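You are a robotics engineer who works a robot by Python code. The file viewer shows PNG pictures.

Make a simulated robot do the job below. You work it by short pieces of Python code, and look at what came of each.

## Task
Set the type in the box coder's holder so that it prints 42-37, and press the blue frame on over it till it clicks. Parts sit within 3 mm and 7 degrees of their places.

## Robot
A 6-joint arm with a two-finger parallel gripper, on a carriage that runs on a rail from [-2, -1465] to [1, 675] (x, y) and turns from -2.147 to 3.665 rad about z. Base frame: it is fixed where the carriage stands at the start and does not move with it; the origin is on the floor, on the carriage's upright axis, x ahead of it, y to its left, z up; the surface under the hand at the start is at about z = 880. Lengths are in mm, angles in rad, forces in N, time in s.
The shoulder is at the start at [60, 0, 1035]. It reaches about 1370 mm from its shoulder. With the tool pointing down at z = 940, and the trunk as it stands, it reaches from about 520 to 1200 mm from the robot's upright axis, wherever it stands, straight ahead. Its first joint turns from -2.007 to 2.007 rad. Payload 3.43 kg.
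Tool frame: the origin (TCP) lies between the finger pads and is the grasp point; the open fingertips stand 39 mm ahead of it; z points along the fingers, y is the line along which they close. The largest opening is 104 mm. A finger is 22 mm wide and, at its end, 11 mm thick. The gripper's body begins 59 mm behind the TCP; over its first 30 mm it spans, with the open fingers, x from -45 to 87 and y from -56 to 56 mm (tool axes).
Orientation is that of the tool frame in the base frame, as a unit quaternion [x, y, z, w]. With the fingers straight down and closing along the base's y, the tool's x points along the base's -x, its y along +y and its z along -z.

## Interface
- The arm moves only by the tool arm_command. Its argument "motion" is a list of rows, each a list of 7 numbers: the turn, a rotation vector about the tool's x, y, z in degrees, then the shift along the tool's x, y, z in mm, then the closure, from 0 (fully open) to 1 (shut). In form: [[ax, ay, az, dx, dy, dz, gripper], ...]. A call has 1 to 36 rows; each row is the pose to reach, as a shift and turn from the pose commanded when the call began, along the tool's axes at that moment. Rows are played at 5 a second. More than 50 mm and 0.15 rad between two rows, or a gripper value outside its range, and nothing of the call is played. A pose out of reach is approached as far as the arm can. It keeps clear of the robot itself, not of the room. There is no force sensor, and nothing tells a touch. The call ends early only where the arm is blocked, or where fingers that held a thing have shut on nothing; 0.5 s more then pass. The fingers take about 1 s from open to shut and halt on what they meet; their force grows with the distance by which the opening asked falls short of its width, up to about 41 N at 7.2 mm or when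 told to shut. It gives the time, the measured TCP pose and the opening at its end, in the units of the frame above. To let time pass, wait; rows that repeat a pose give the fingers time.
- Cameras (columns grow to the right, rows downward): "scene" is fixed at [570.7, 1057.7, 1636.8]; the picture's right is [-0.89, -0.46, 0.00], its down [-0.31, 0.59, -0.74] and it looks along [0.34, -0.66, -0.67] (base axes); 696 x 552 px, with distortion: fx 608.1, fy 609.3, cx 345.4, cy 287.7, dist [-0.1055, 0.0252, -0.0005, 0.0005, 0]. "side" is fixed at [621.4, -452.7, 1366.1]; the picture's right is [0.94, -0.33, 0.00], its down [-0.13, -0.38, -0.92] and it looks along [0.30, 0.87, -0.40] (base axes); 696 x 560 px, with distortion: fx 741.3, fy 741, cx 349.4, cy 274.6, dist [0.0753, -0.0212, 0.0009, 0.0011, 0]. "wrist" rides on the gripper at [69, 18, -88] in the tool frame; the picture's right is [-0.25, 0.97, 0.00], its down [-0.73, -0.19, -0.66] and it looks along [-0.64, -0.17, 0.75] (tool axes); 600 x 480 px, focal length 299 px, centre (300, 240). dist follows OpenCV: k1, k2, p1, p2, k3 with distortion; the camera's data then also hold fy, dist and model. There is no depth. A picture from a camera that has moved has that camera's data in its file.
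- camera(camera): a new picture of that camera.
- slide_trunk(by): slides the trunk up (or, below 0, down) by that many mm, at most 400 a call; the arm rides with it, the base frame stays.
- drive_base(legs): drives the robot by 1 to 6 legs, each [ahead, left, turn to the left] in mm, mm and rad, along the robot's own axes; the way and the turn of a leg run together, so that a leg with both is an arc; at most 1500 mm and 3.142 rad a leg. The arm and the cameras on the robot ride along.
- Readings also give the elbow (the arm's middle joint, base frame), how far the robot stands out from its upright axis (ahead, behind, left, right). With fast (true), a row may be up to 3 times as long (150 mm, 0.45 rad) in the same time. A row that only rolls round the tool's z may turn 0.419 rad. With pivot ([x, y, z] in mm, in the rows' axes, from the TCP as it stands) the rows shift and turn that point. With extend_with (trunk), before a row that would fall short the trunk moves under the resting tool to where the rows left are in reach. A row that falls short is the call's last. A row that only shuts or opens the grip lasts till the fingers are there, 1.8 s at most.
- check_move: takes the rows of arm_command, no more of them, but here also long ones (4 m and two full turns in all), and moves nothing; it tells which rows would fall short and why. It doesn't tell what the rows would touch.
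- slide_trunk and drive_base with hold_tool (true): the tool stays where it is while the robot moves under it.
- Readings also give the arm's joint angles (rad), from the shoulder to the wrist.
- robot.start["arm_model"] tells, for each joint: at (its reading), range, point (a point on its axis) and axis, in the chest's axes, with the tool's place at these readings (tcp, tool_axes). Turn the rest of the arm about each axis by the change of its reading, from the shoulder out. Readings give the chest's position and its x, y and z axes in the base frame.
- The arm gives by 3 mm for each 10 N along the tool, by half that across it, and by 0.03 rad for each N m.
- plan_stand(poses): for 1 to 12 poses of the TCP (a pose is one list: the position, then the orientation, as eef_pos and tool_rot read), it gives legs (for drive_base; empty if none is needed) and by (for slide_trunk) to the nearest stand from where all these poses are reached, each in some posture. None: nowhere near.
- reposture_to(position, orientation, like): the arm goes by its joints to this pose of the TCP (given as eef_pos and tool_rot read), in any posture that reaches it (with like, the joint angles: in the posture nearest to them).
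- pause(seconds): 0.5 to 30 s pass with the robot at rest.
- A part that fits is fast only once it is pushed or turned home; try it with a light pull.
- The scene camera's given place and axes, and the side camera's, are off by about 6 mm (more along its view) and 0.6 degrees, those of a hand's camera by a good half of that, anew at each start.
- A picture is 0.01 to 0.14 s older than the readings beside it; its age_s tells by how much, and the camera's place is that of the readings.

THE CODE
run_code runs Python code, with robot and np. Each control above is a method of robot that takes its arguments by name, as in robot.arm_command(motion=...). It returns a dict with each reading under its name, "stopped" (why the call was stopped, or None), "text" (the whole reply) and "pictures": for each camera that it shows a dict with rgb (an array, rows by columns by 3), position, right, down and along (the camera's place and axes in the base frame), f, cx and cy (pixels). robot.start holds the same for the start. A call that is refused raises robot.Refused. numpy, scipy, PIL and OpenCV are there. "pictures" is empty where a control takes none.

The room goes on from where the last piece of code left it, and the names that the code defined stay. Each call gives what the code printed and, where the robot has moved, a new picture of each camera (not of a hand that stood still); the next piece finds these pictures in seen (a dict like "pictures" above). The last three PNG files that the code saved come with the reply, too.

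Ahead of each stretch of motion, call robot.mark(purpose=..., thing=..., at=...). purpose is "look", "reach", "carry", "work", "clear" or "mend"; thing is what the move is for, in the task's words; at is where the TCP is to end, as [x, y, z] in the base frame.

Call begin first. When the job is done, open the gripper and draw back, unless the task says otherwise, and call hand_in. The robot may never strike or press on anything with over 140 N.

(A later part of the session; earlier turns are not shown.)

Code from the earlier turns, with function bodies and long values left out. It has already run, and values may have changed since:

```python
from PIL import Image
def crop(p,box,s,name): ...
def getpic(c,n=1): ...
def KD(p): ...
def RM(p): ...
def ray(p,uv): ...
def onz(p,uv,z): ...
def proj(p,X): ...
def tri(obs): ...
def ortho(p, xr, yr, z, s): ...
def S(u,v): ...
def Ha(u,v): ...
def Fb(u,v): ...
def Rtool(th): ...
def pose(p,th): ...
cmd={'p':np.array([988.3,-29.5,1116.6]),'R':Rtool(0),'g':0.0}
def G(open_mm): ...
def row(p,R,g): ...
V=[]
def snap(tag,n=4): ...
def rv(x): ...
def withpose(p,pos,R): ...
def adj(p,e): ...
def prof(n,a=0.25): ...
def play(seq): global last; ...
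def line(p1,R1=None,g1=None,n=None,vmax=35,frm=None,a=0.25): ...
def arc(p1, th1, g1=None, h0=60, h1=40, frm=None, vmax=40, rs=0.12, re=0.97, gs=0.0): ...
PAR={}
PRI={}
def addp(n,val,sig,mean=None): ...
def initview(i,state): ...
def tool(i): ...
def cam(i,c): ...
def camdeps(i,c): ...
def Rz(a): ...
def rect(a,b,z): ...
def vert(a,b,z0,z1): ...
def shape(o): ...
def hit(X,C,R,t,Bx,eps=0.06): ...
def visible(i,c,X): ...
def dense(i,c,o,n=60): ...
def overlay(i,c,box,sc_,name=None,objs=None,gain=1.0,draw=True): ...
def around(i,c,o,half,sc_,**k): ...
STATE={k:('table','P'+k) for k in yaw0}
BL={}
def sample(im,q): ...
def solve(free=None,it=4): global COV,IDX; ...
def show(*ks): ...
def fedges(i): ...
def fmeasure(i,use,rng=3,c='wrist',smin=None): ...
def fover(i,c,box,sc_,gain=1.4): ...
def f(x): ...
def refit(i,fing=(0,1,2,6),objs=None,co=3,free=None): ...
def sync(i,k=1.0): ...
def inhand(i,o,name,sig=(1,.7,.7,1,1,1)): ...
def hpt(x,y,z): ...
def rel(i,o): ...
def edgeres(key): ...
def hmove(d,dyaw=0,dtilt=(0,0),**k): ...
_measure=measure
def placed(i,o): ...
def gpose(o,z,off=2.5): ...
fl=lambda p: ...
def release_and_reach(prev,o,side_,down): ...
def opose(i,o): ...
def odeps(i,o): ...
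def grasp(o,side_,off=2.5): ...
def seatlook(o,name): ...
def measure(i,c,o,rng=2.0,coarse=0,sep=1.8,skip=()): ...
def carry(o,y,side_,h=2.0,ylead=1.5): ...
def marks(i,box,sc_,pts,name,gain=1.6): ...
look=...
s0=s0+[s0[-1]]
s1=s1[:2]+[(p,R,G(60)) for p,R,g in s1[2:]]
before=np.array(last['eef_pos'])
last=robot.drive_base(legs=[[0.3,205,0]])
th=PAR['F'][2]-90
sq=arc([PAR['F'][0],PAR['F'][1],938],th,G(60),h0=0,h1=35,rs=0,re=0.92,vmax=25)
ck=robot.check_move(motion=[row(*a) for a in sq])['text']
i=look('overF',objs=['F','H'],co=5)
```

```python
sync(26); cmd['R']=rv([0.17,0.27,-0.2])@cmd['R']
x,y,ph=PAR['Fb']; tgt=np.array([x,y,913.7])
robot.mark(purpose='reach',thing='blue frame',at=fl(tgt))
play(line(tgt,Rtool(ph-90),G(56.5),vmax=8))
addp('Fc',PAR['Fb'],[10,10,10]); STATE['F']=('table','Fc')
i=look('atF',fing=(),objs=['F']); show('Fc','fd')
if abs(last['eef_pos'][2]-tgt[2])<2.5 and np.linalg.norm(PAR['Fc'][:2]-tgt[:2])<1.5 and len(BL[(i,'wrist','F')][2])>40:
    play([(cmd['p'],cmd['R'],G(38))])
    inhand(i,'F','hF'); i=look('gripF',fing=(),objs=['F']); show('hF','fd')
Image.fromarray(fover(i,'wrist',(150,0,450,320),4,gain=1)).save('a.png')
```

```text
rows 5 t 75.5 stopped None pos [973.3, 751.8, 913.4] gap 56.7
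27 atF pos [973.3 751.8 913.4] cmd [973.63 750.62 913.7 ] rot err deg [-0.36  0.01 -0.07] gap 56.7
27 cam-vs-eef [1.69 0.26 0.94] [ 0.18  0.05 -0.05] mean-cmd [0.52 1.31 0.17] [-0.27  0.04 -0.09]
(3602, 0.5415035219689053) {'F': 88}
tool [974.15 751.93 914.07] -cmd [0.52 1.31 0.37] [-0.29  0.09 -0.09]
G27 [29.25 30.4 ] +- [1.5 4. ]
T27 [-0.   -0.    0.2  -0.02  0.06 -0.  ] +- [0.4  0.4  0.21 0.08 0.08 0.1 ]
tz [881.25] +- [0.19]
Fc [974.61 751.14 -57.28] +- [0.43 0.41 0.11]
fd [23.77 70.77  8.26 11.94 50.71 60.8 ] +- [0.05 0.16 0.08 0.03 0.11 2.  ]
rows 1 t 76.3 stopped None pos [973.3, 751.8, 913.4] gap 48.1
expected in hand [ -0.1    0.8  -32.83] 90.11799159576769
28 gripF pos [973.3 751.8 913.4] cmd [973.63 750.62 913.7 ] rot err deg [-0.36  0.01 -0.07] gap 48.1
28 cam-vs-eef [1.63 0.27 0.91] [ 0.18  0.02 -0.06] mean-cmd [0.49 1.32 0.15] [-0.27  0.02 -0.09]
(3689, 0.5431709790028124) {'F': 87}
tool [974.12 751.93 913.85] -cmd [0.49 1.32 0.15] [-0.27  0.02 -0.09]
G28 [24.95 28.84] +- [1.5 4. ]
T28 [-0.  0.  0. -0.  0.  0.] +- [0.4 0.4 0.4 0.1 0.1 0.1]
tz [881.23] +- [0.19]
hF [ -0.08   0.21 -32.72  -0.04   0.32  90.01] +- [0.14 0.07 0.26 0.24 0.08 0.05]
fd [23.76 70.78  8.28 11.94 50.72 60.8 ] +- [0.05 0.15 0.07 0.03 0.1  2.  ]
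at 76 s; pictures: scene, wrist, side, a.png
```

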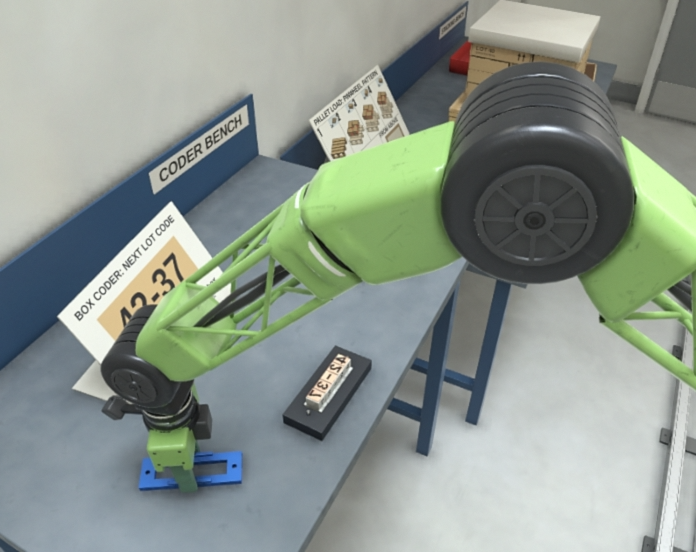

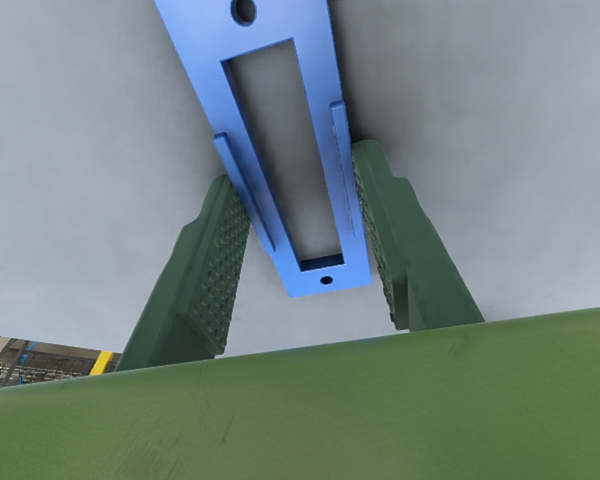

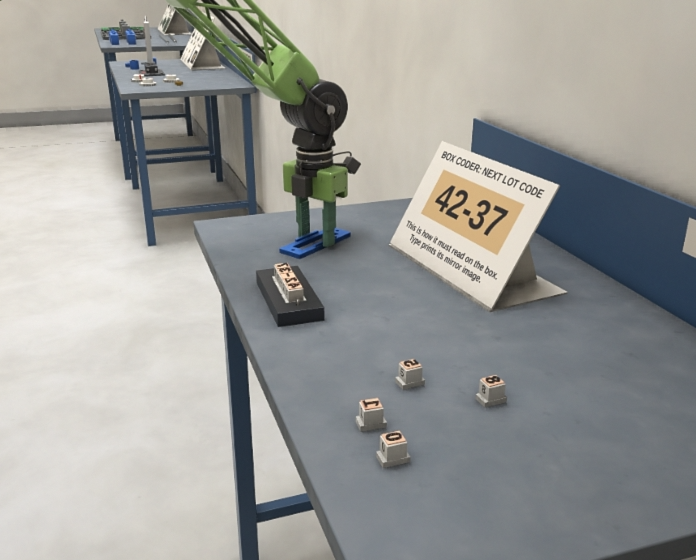

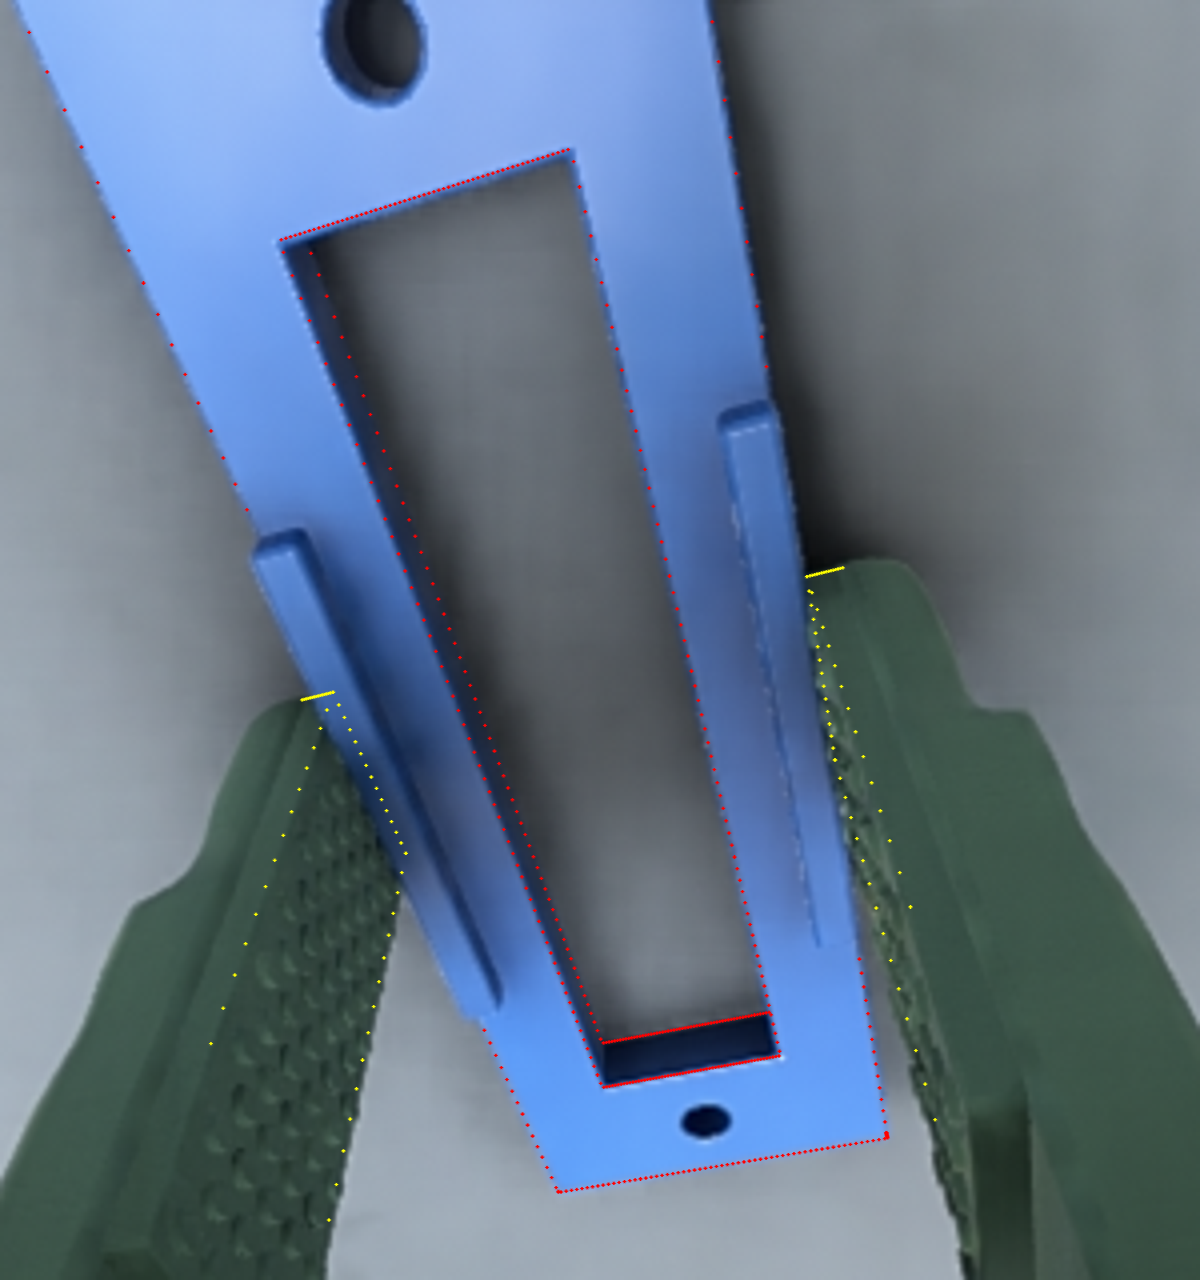

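```python
cmd['p']=cmd['p']+[0.3,0.7,0.2]; cmd['R']=rv([-0.15,0,0])@cmd['R']
th=PAR['H'][2]-90
tgt=hpt(0,0,26)-Rz(th)@PAR['hF'][:3]
robot.mark(purpose='carry',thing='blue frame',at=fl(tgt-[0,0,22]))
sq=arc(tgt,th,h0=100,h1=45,rs=0.1,re=0.85,vmax=30)
print(np.array([p for p,R,g in sq]))
ck=robot.check_move(motion=[row(*a) for a in sq])['text']; print(ck); assert 'every row' in ck
play(sq)
addp('hFb',PAR['hF'],[.5,.3,.5,.5,1,.5]); STATE['F']=('hand','hFb')
i=look('hoverF',fing=(),objs=['F','H','7'],co=4); show('hFb','H','hd','fd','S7'); print(rel(i,'F'))
for o in 'FH7': edgeres((i,'wrist',o))
overlay(i,'wrist',(130,0,430,320),4,'a.png',gain=1.2)
Image.fromarray(np.hstack([around(i,c,'-',55,6,gain=1.3) for c in('side','scene')])).save('b.png')
```

```text
[[973.75 750.97 920.77]
 [971.06 745.72 940.01]
 [962.48 728.96 961.76]
 [951.02 706.58 976.12]
 [938.42 681.98 985.16]
 [925.32 656.41 990.4 ]
 [912.08 630.55 992.57]
 [898.86 604.74 991.92]
 [885.71 579.08 988.13]
 [873.14 554.52 979.58]
 [866.11 540.79 967.13]
 [865.33 539.28 960.72]]
every row is in reach
rows 12 t 79.2 stopped None pos [864.0, 540.2, 959.9] gap 48.1
29 hoverF pos [864.  540.2 959.9] cmd [865.33 539.28 960.72] rot err deg [-0.08 -0.08 -0.  ] gap 48.1
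29 cam-vs-eef [ 0.56 -0.05 -0.29] [ 0.13 -0.01 -0.12] mean-cmd [-1.05  0.89 -0.97] [-0.02 -0.09 -0.06]
(3847, 0.5554901923313037) {'F': 97, 'H': 26, '7': 35}
tool [864.63 540.12 961.08] -cmd [-0.71  0.84  0.35] [-0.04 -0.11 -0.29]
G29 [24.95 28.84] +- [1.5 4. ]
T29 [ 0.35 -0.06  1.32 -0.03 -0.02 -0.23] +- [0.15 0.39 0.2  0.1  0.09 0.07]
tz [881.22] +- [0.18]
hFb [ -0.02   0.22 -32.82   0.93   0.29  90.08] +- [0.13 0.06 0.23 0.21 0.08 0.05]
H [865.52 539.35  -1.6 ] +- [0.11 0.12 0.04]
hd [33.97 79.7  20.76 15.45 50.75  8.05 60.5 ] +- [0.03 0.08 0.11 0.03 0.06 0.08 2.  ]
fd [23.76 70.66  8.35 11.92 50.69 60.8 ] +- [0.05 0.15 0.06 0.02 0.09 2.  ]
S7 [ 0.5  39.55 -0.42] +- [0.07 0.42 0.22]
(array([-0.63,  0.74, 26.28]), array([ 0.25, -1.04, -0.23]))
(29, 'wrist', 'F') {1: (-0.04, 14), 2: (0.19, 6), 3: (-0.35, 11), 8: (0.0, 6), 9: (-0.09, 18), 10: (0.05, 3), 11: (0.14, 19), 13: (0.19, 17), 14: (-0.13, 3)}
(29, 'wrist', 'H') {3: (0.28, 11), 13: (0.13, 15)}
(29, 'wrist', '7') {5: (0.04, 5), 18: (-0.36, 7), 19: (-0.03, 7), 22: (0.26, 6), 23: (-0.54, 3), 25: (-0.31, 7)}
at 79 s; pictures: scene, wrist, side, a.png, b.png
```

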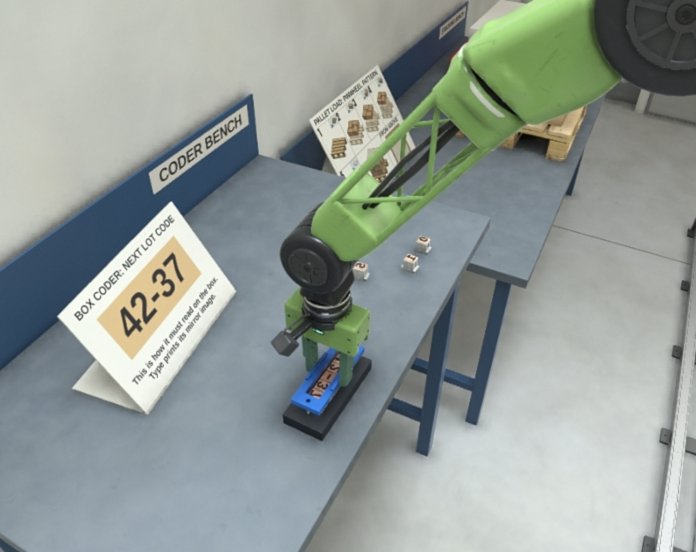

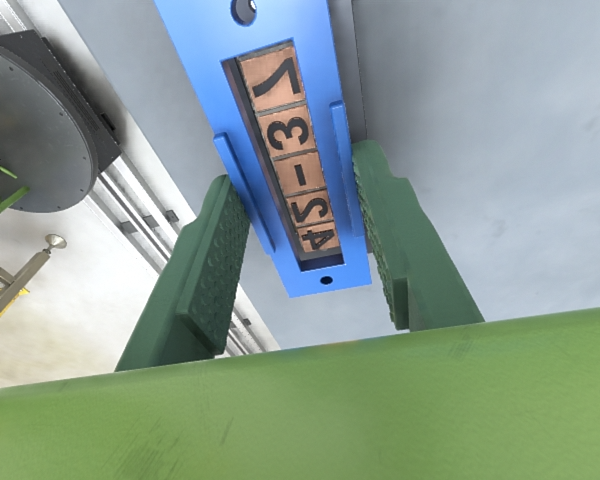

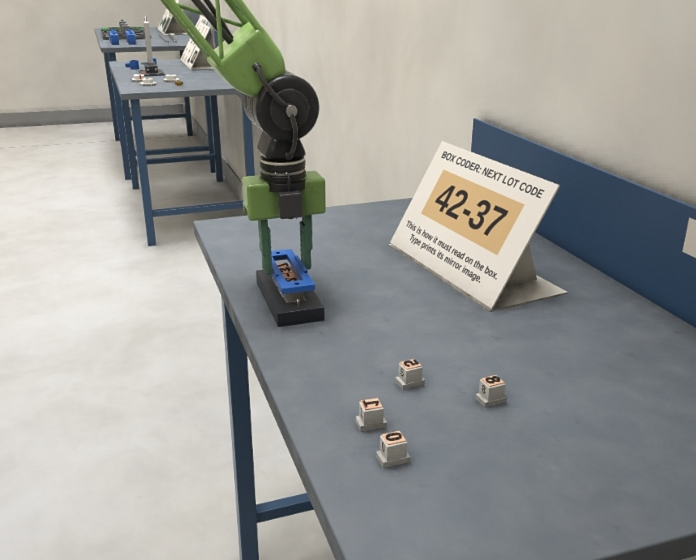

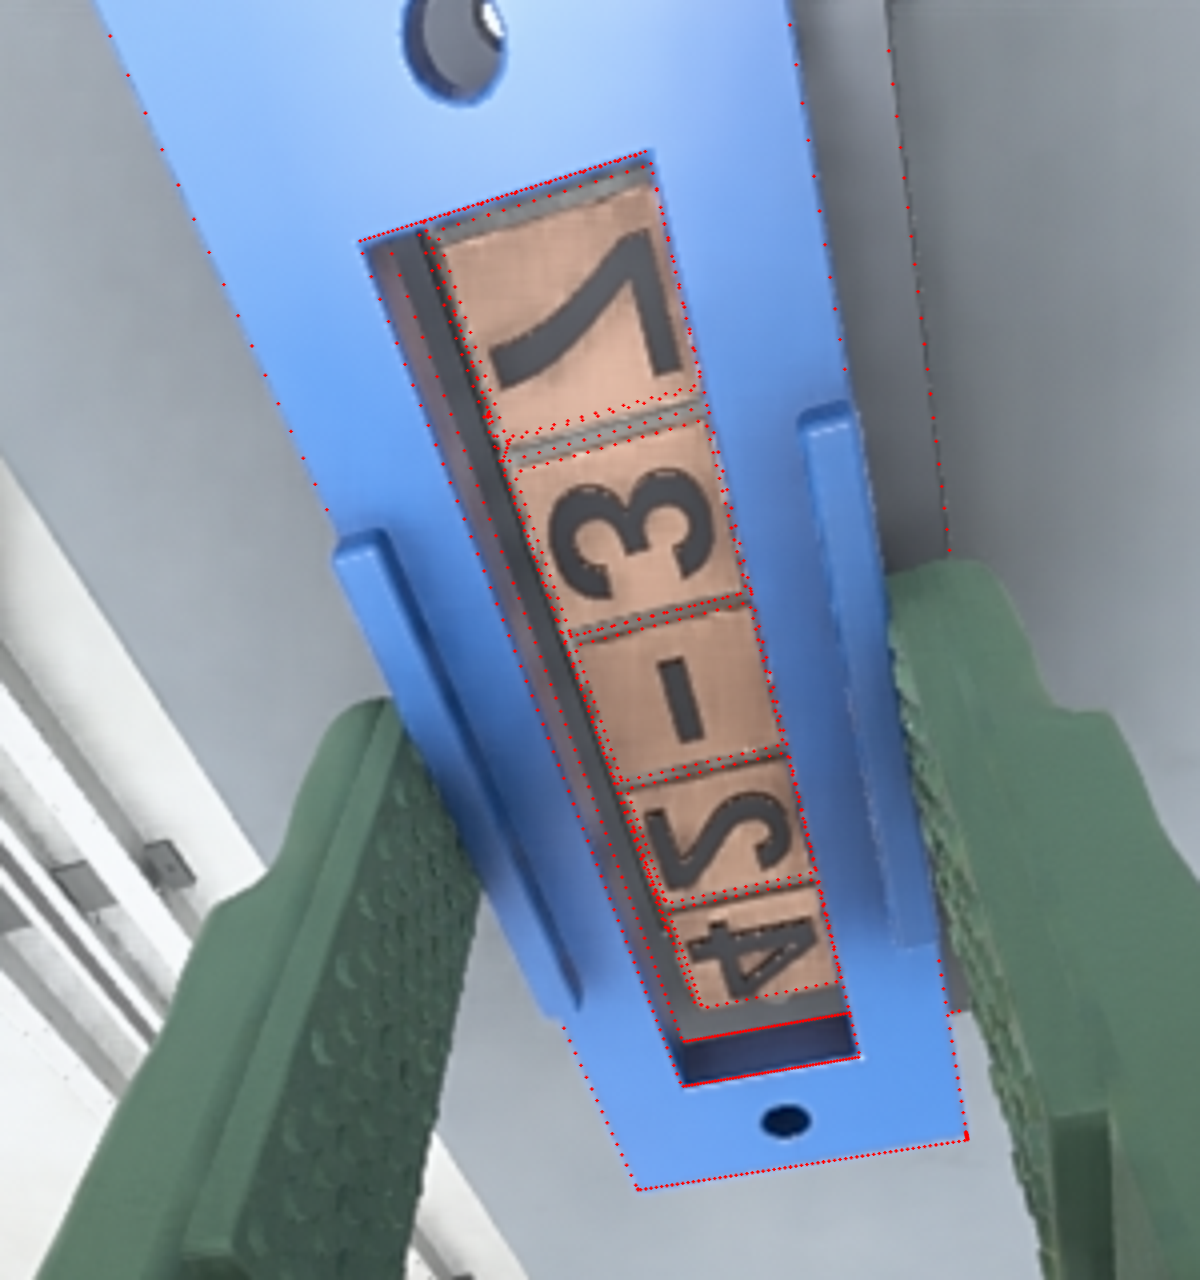

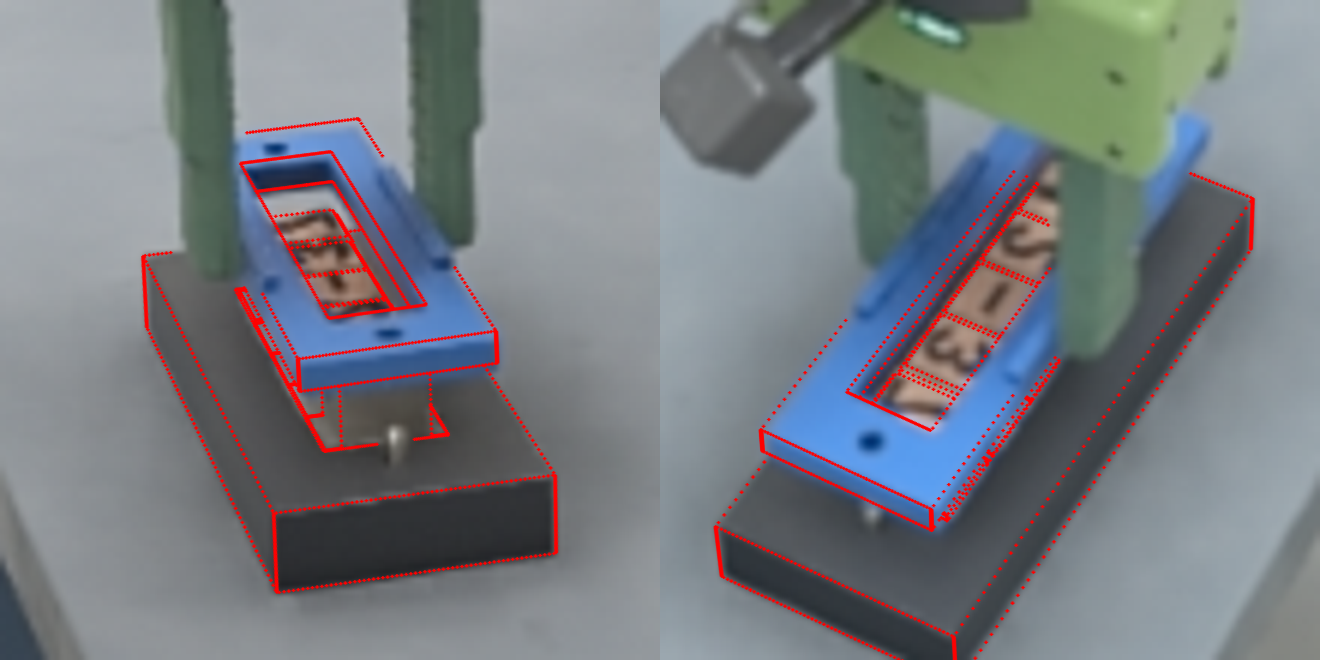

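```python
def faces(i,objs='42-37',rng=2.0):
    w=V[i]['wrist']; rgb=w['rgb']; ch=np.clip(rgb[...,0]-rgb[...,2],0,255); w['rgb']=np.stack([ch]*3,-1)
    try: ns={o:_faces(i,o,rng) for o in objs}
    finally: w['rgb']=rgb
    return ns
def _faces(i,o,rng):
    global shape
    sh=shape
    def only(o_):
        E,Bx=sh(o_)
        if o_==o: E=E.copy(); E[:22]=[[0,0,5],[0,0.1,5]]
        return E,Bx
    shape=only
    try: return _measure(i,'wrist',o,rng,0,0.36,(25,))
    finally: shape=sh
PRI['hFb']=(np.array([-0.08,0.21,-32.72,0,0.3,90]),np.array([.5,.3,.4,.2,1,.3]))
for k in range(3):
    print(faces(29)); measure(29,'wrist','H',rng=1.5,skip=(13,17,15,19)); measure(29,'wrist','F',rng=1.5,skip=(13,))
    for c in('side','scene'): measure(29,c,'F',rng=2); measure(29,c,'H',rng=1.5,skip=range(12,20))
    solve(it=3)
show('hFb','T29','H','hd','fd','sz',*[s_[1] for s_ in STATE.values() if s_[0]=='holder']); print(rel(29,'F'),tool(29)[1]-V[29]['cp'])
for o in 'FH42-37': edgeres((29,'wrist',o))
edgeres((29,'side','F'));edgeres((29,'scene','F'))
overlay(29,'wrist',(200,0,360,290),5,'a.png',gain=1.2,objs=list('42-37H'))
Image.fromarray(np.hstack([around(29,c,'-',55,6,gain=1.3,objs=['F','H']) for c in('side','scene')])).save('b.png')
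```

```text
{'4': 11, '2': 12, '-': 14, '3': 16, '7': 6}
{'4': 11, '2': 12, '-': 14, '3': 16, '7': 12}
{'4': 11, '2': 12, '-': 14, '3': 16, '7': 19}
hFb [  0.25   0.   -33.33  -0.01   0.18  90.05] +- [0.11 0.06 0.19 0.15 0.07 0.05]
T29 [ 0.51 -0.23  0.7   0.01 -0.11  0.03] +- [0.15 0.18 0.17 0.08 0.09 0.06]
H [865.5  539.38  -1.64] +- [0.11 0.11 0.04]
hd [34.   79.81 20.78 15.49 50.84  8.13 60.5 ] +- [0.03 0.08 0.1  0.03 0.06 0.08 2.  ]
fd [23.86 70.96  8.28 11.98 50.91 60.8 ] +- [0.04 0.11 0.06 0.02 0.07 2.  ]
sz [6.51] +- [0.1]
S- [ 0.16 -1.25 -0.4 ] +- [0.09 0.1  0.44]
S4_17 [  0.1  -40.7    0.16] +- [0.05 0.07 0.11]
S2_17 [  0.18 -21.16   0.06] +- [0.05 0.07 0.17]
S7 [ 0.44 38.46 -0.39] +- [0.09 0.11 0.32]
S3 [-0.1  18.45 -0.11] +- [0.08 0.1  0.34]
(array([-0.6 ,  0.3 , 25.06]), array([ 0.18, -0.19,  0.04])) [-0.55  0.66 -0.27]
(29, 'wrist', 'F') {1: (0.2, 14), 2: (0.08, 6), 3: (-0.51, 11), 8: (-0.14, 6), 9: (-0.06, 18), 10: (-0.09, 3), 11: (0.16, 19), 14: (-0.07, 3)}
(29, 'wrist', 'H') {3: (0.12, 11)}
(29, 'wrist', '4') {22: (0.57, 4), 23: (-0.04, 3), 24: (0.05, 4)}
(29, 'wrist', '2') {22: (0.11, 5), 23: (-0.31, 3), 24: (0.72, 4)}
(29, 'wrist', '-') {22: (0.21, 5), 23: (0.02, 4), 24: (0.43, 5)}
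(29, 'wrist', '3') {22: (0.19, 6), 23: (-0.02, 5), 24: (0.52, 5)}
(29, 'wrist', '7') {22: (0.62, 7), 23: (-0.02, 6), 24: (0.63, 6)}
(29, 'side', 'F') {0: (1.2, 1), 1: (-0.24, 1), 2: (-0.17, 2), 3: (0.22, 2), 5: (-1.43, 1), 6: (-0.15, 2), 8: (0.02, 1), 9: (0.29, 2), 10: (0.46, 1), 11: (0.25, 2), 12: (-0.03, 1), 15: (1.02, 2), 17: (0.21, 1)}
(29, 'scene', 'F') {0: (0.27, 2), 1: (-0.28, 2), 3: (0.0, 1), 4: (0.17, 2), 5: (-1.01, 2), 8: (1.06, 1), 9: (-0.04, 2), 11: (0.52, 1), 15: (1.72, 3)}
at 79 s; pictures: a.png, b.png
```

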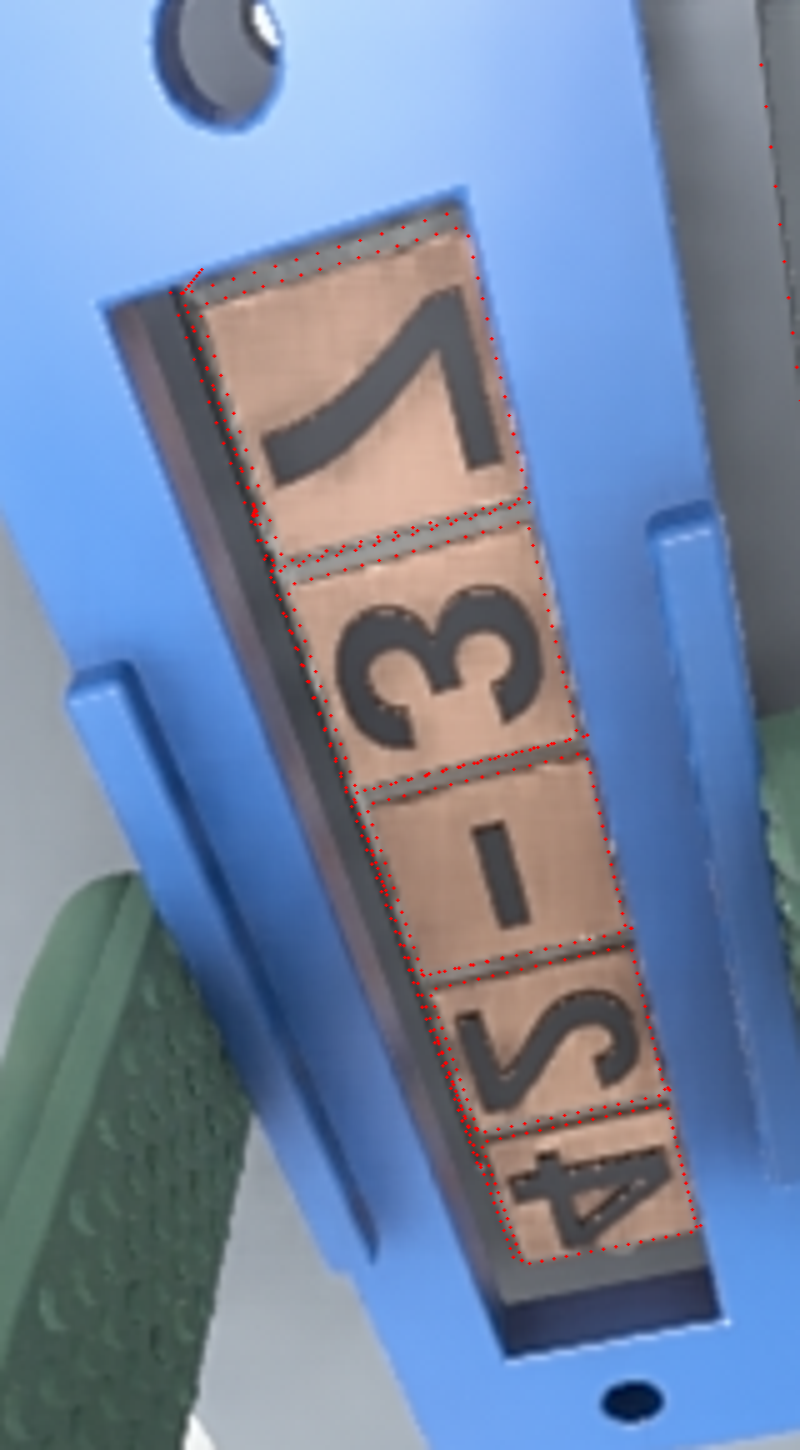

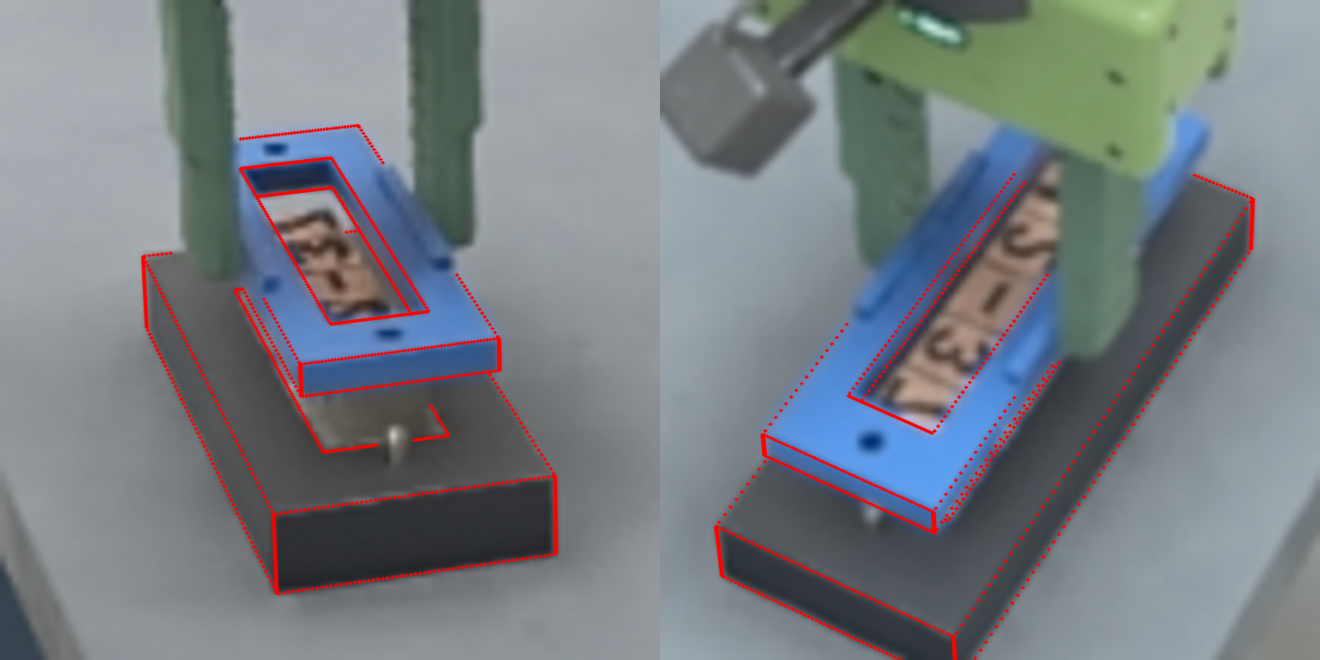

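```python
s0=hmove([0.55,-0.75,-3],n=2); s1=hmove([0,0,-11],n=4,frm=s0[-1])
play(s0+s1)
def flook(tag,name,kind='hand'):
    old=STATE['F'][1]; addp(name,PAR[old],[.5,.3,1.5,.3,2,.3]); STATE['F']=('hand',name)
    v=snap(tag); i=len(V)-1; initview(i,STATE); hg=v['gap']/2+.9; addp('G%d'%i,[hg,39-(52.87-hg)*.364],[1.5,4])
    for k in range(3):
        ns=faces(i); measure(i,'wrist','H',rng=2.5 if k==0 else 1.5,skip=range(12,20)); measure(i,'wrist','F',rng=2,skip=(12,13,14,15),coarse=4 if k==0 else 0)
        for c in('side','scene'): measure(i,c,'F',rng=2,skip=range(8,16))
        solve(it=3)
    show(old,name,'T%d'%i,'H'); print(rel(i,'F'),'tool-cmd',tool(i)[1]-V[i]['cp'],ns)
    overlay(i,'wrist',(130,0,430,320),4,'a.png',gain=1.2,objs=['F','H'])
    Image.fromarray(np.hstack([around(i,c,'-',55,6,gain=1.3,draw=False) for c in('side','scene')])).save('b.png')
    return i
i=flook('pinsF','hFc')
```

```text
rows 6 t 80.6 stopped None pos [865.4, 537.4, 946.2] gap 48.1
30 pinsF pos [865.4 537.4 946.2] cmd [865.86 538.52 946.72] rot err deg [-0.08 -0.08 -0.  ] gap 48.1
30 cam-vs-eef [0.71 0.42 0.55] [ 0.05  0.09 -0.11] mean-cmd [-0.11 -0.91 -0.25] [-0.06 -0.03 -0.06]
hFb [  0.3   -0.01 -33.39   0.01   0.13  90.06] +- [0.1  0.06 0.18 0.15 0.07 0.05]
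hFc [  0.52  -0.03 -33.44  -0.26   0.23  90.04] +- [0.1  0.06 0.19 0.19 0.07 0.05]
T30 [ 0.01 -0.2   0.29  0.02  0.06  0.05] +- [0.13 0.16 0.12 0.07 0.08 0.05]
H [865.49 539.35  -1.65] +- [0.1  0.11 0.04]
(array([ 0.29, -2.47, 11.2 ]), array([0.19, 0.29, 0.06])) tool-cmd [-0.1  -1.1   0.04] {'4': 9, '2': 12, '-': 10, '3': 11, '7': 6}
at 81 s; pictures: scene, wrist, side, a.png, b.png
```

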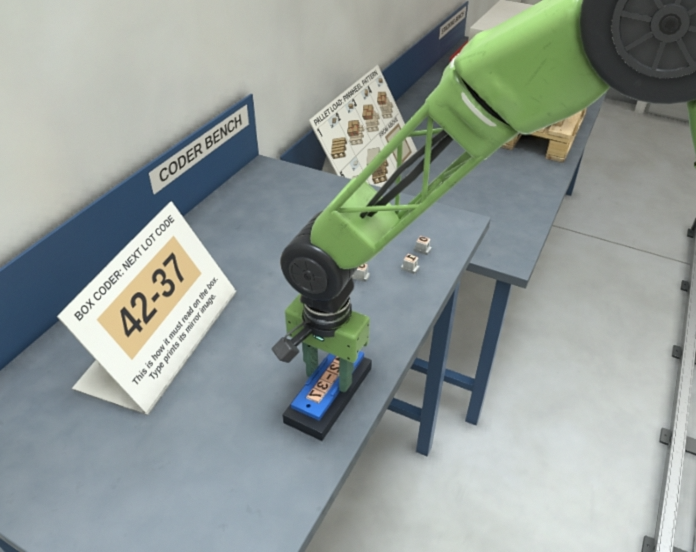

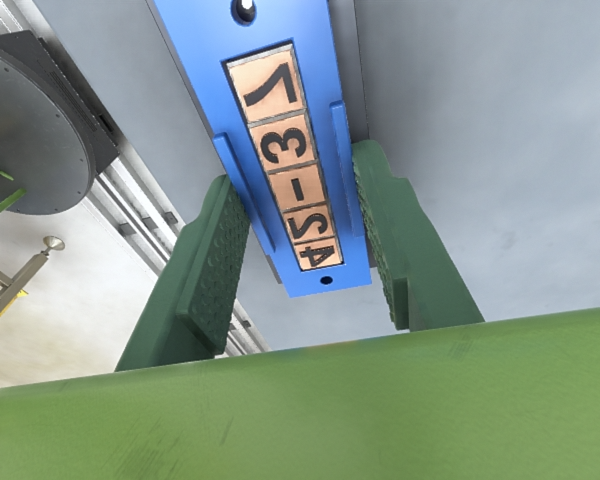

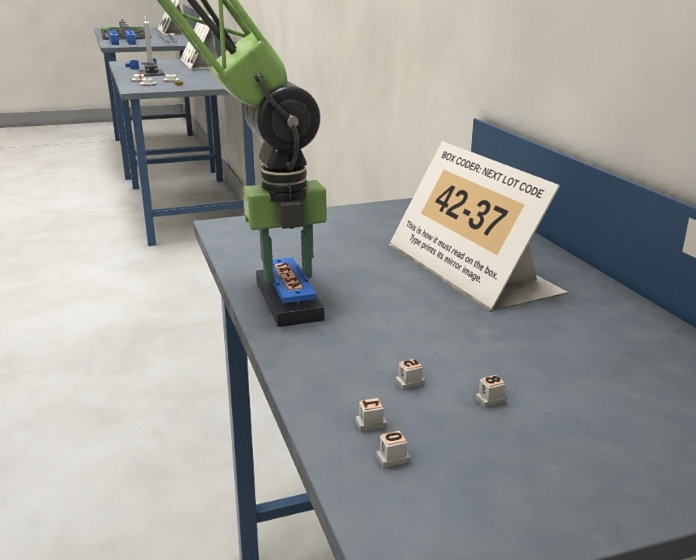

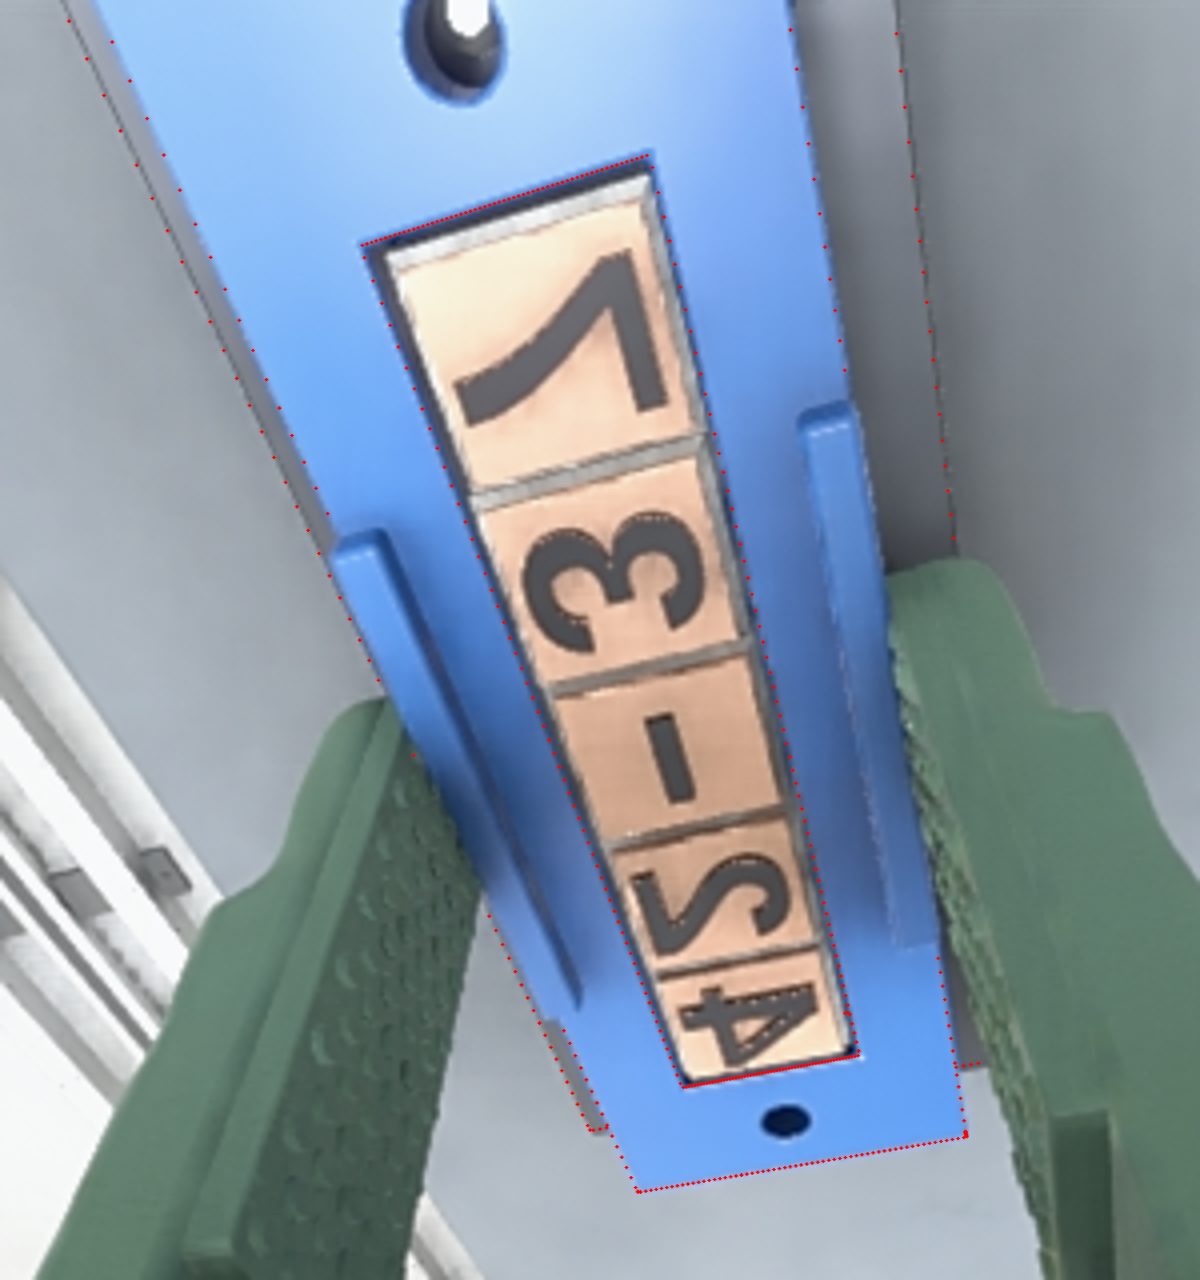

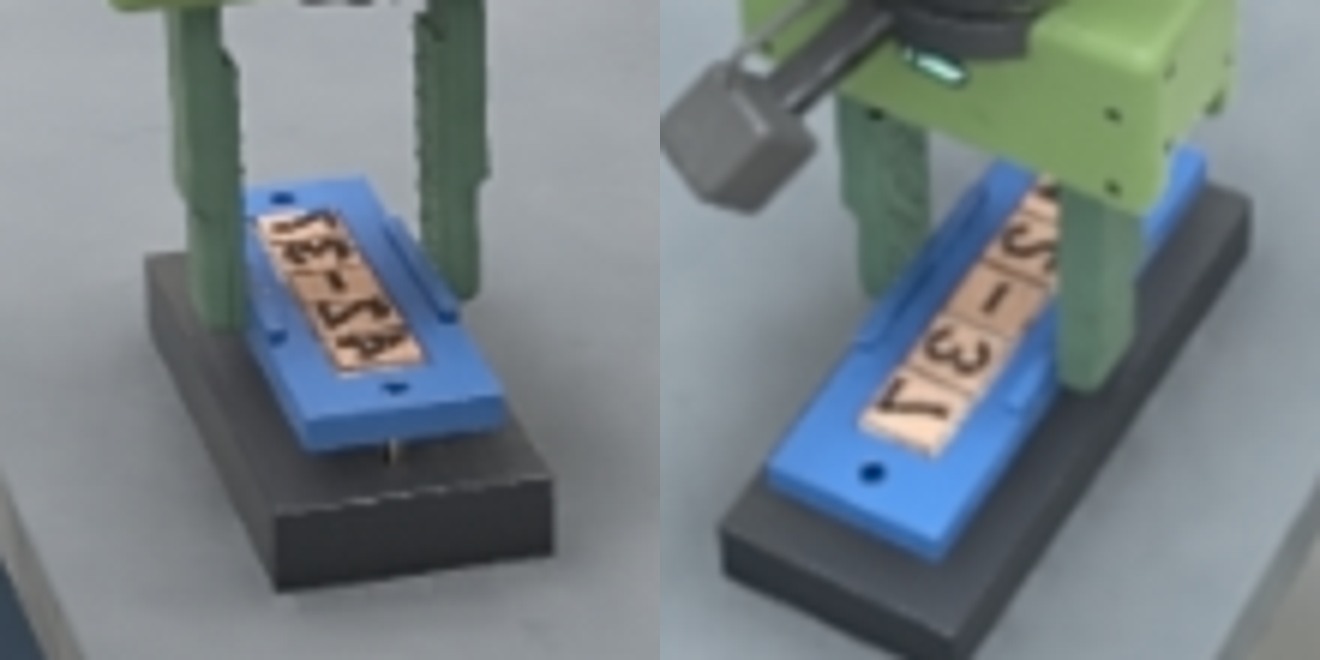

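```python
pt_,e=tri([(cam(20,'wrist'),(210+309/5-.5,70+104/5-.5)),(cam(24,'wrist'),(245+492/12-.5,115+301/12-.5)),(cam(25,'wrist'),(210+355/5-.5,100+224/5-.5))])
Rh=Rz(PAR['H'][2]); print('pin+ top',Rh.T@(pt_-hpt(0,0,0)),e)
pm,e=tri([(cam(9,'wrist'),(245+415/11-.5,110+350/11-.5)),(cam(8,'wrist'),(245+417/11-.5,100+362/11-.5)),(cam(13,'wrist'),(210+323/6-.5,70+47/6-.5))]); print('pin- top',Rh.T@(pm-hpt(0,0,0)),e)
R,t=opose(30,'F'); c=cam(30,'wrist')
for uv in[(130+455/4-.5,40/4-.5),(130+786/4-.5,1121/4-.5)]: print('hole',R.T@(onz(c,uv,t[2]+8.2)-t))
an=np.linspace(0,2*np.pi,24,endpoint=False); circ=np.stack([np.cos(an),np.sin(an),0*an],-1)
marks(30,(220,0,300,70),14,[(pt_+1.8*circ,(255,0,0)),(t+(np.array([0,60.7,8.2])+3.9*circ)@R.T,(255,255,0)),(t+(np.array([0,60.7,0])+3.7*circ)@R.T,(0,255,0))],'a.png',gain=1.1)
```

```text
pin+ top [ 0.19 61.33  8.85] [np.float64(0.0850107402094229), np.float64(0.01831883575839529), np.float64(0.0766965209564784)]
pin- top [  0.06 -60.69   7.01] [np.float64(0.10736707199940672), np.float64(0.04325444203781532), np.float64(0.07898884237803762)]
hole [ 0.17 61.21  7.99]
hole [  0.17 -60.94   8.41]
at 81 s; pictures: a.png
```

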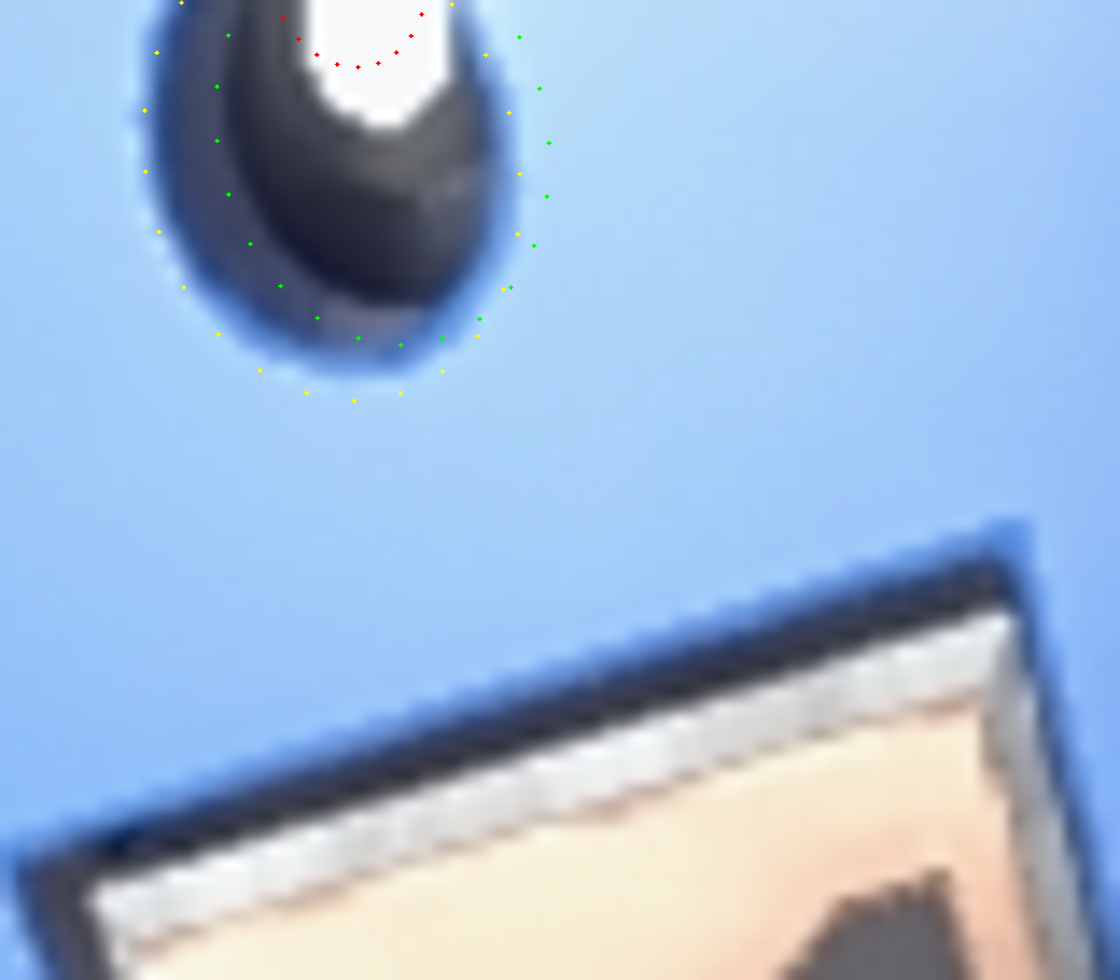

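```python
for o in '42-37': BL.pop((30,'wrist',o),None)
robot.mark(purpose='work',thing='blue frame',at=fl(hpt(0,0,33)))
s0=hmove([-0.2,1.15,-2],n=2); s1=hmove([0,0,-12.2],n=5,frm=s0[-1])
play(s0+s1)
_faces_all=faces
faces=lambda i:None
i=flook('downF','hFd')
overlay(i,'wrist',(220,0,300,70),12,'c.png',draw=False)
```

```text
rows 7 t 82.3 stopped None pos [865.2, 540.9, 936.7] gap 48.1
31 downF pos [865.2 540.9 936.7] cmd [865.7  539.67 932.52] rot err deg [-0.33 -0.32 -0.  ] gap 48.1
31 cam-vs-eef [-0.09 -1.12 -1.09] [ 0.26  0.12 -0.13] mean-cmd [-0.54  0.67  3.63] [-0.2  -0.26 -0.07]
hFc [  0.54  -0.03 -33.5   -0.24   0.25  90.04] +- [0.1  0.06 0.18 0.19 0.07 0.05]
hFd [  0.24   0.01 -33.44  -0.48   0.05  90.13] +- [0.1  0.06 0.18 0.2  0.07 0.05]
T31 [ 0.26 -0.46  0.62  0.15 -0.02 -0.01] +- [0.13 0.2  0.11 0.06 0.09 0.05]
H [865.47 539.32  -1.65] +- [0.1  0.11 0.04]
(array([0.11, 0.3 , 1.24]), array([0.01, 0.2 , 0.08])) tool-cmd [-0.27  0.21  4.25] None
at 82 s; pictures: scene, wrist, side, a.png, b.png, c.png
```

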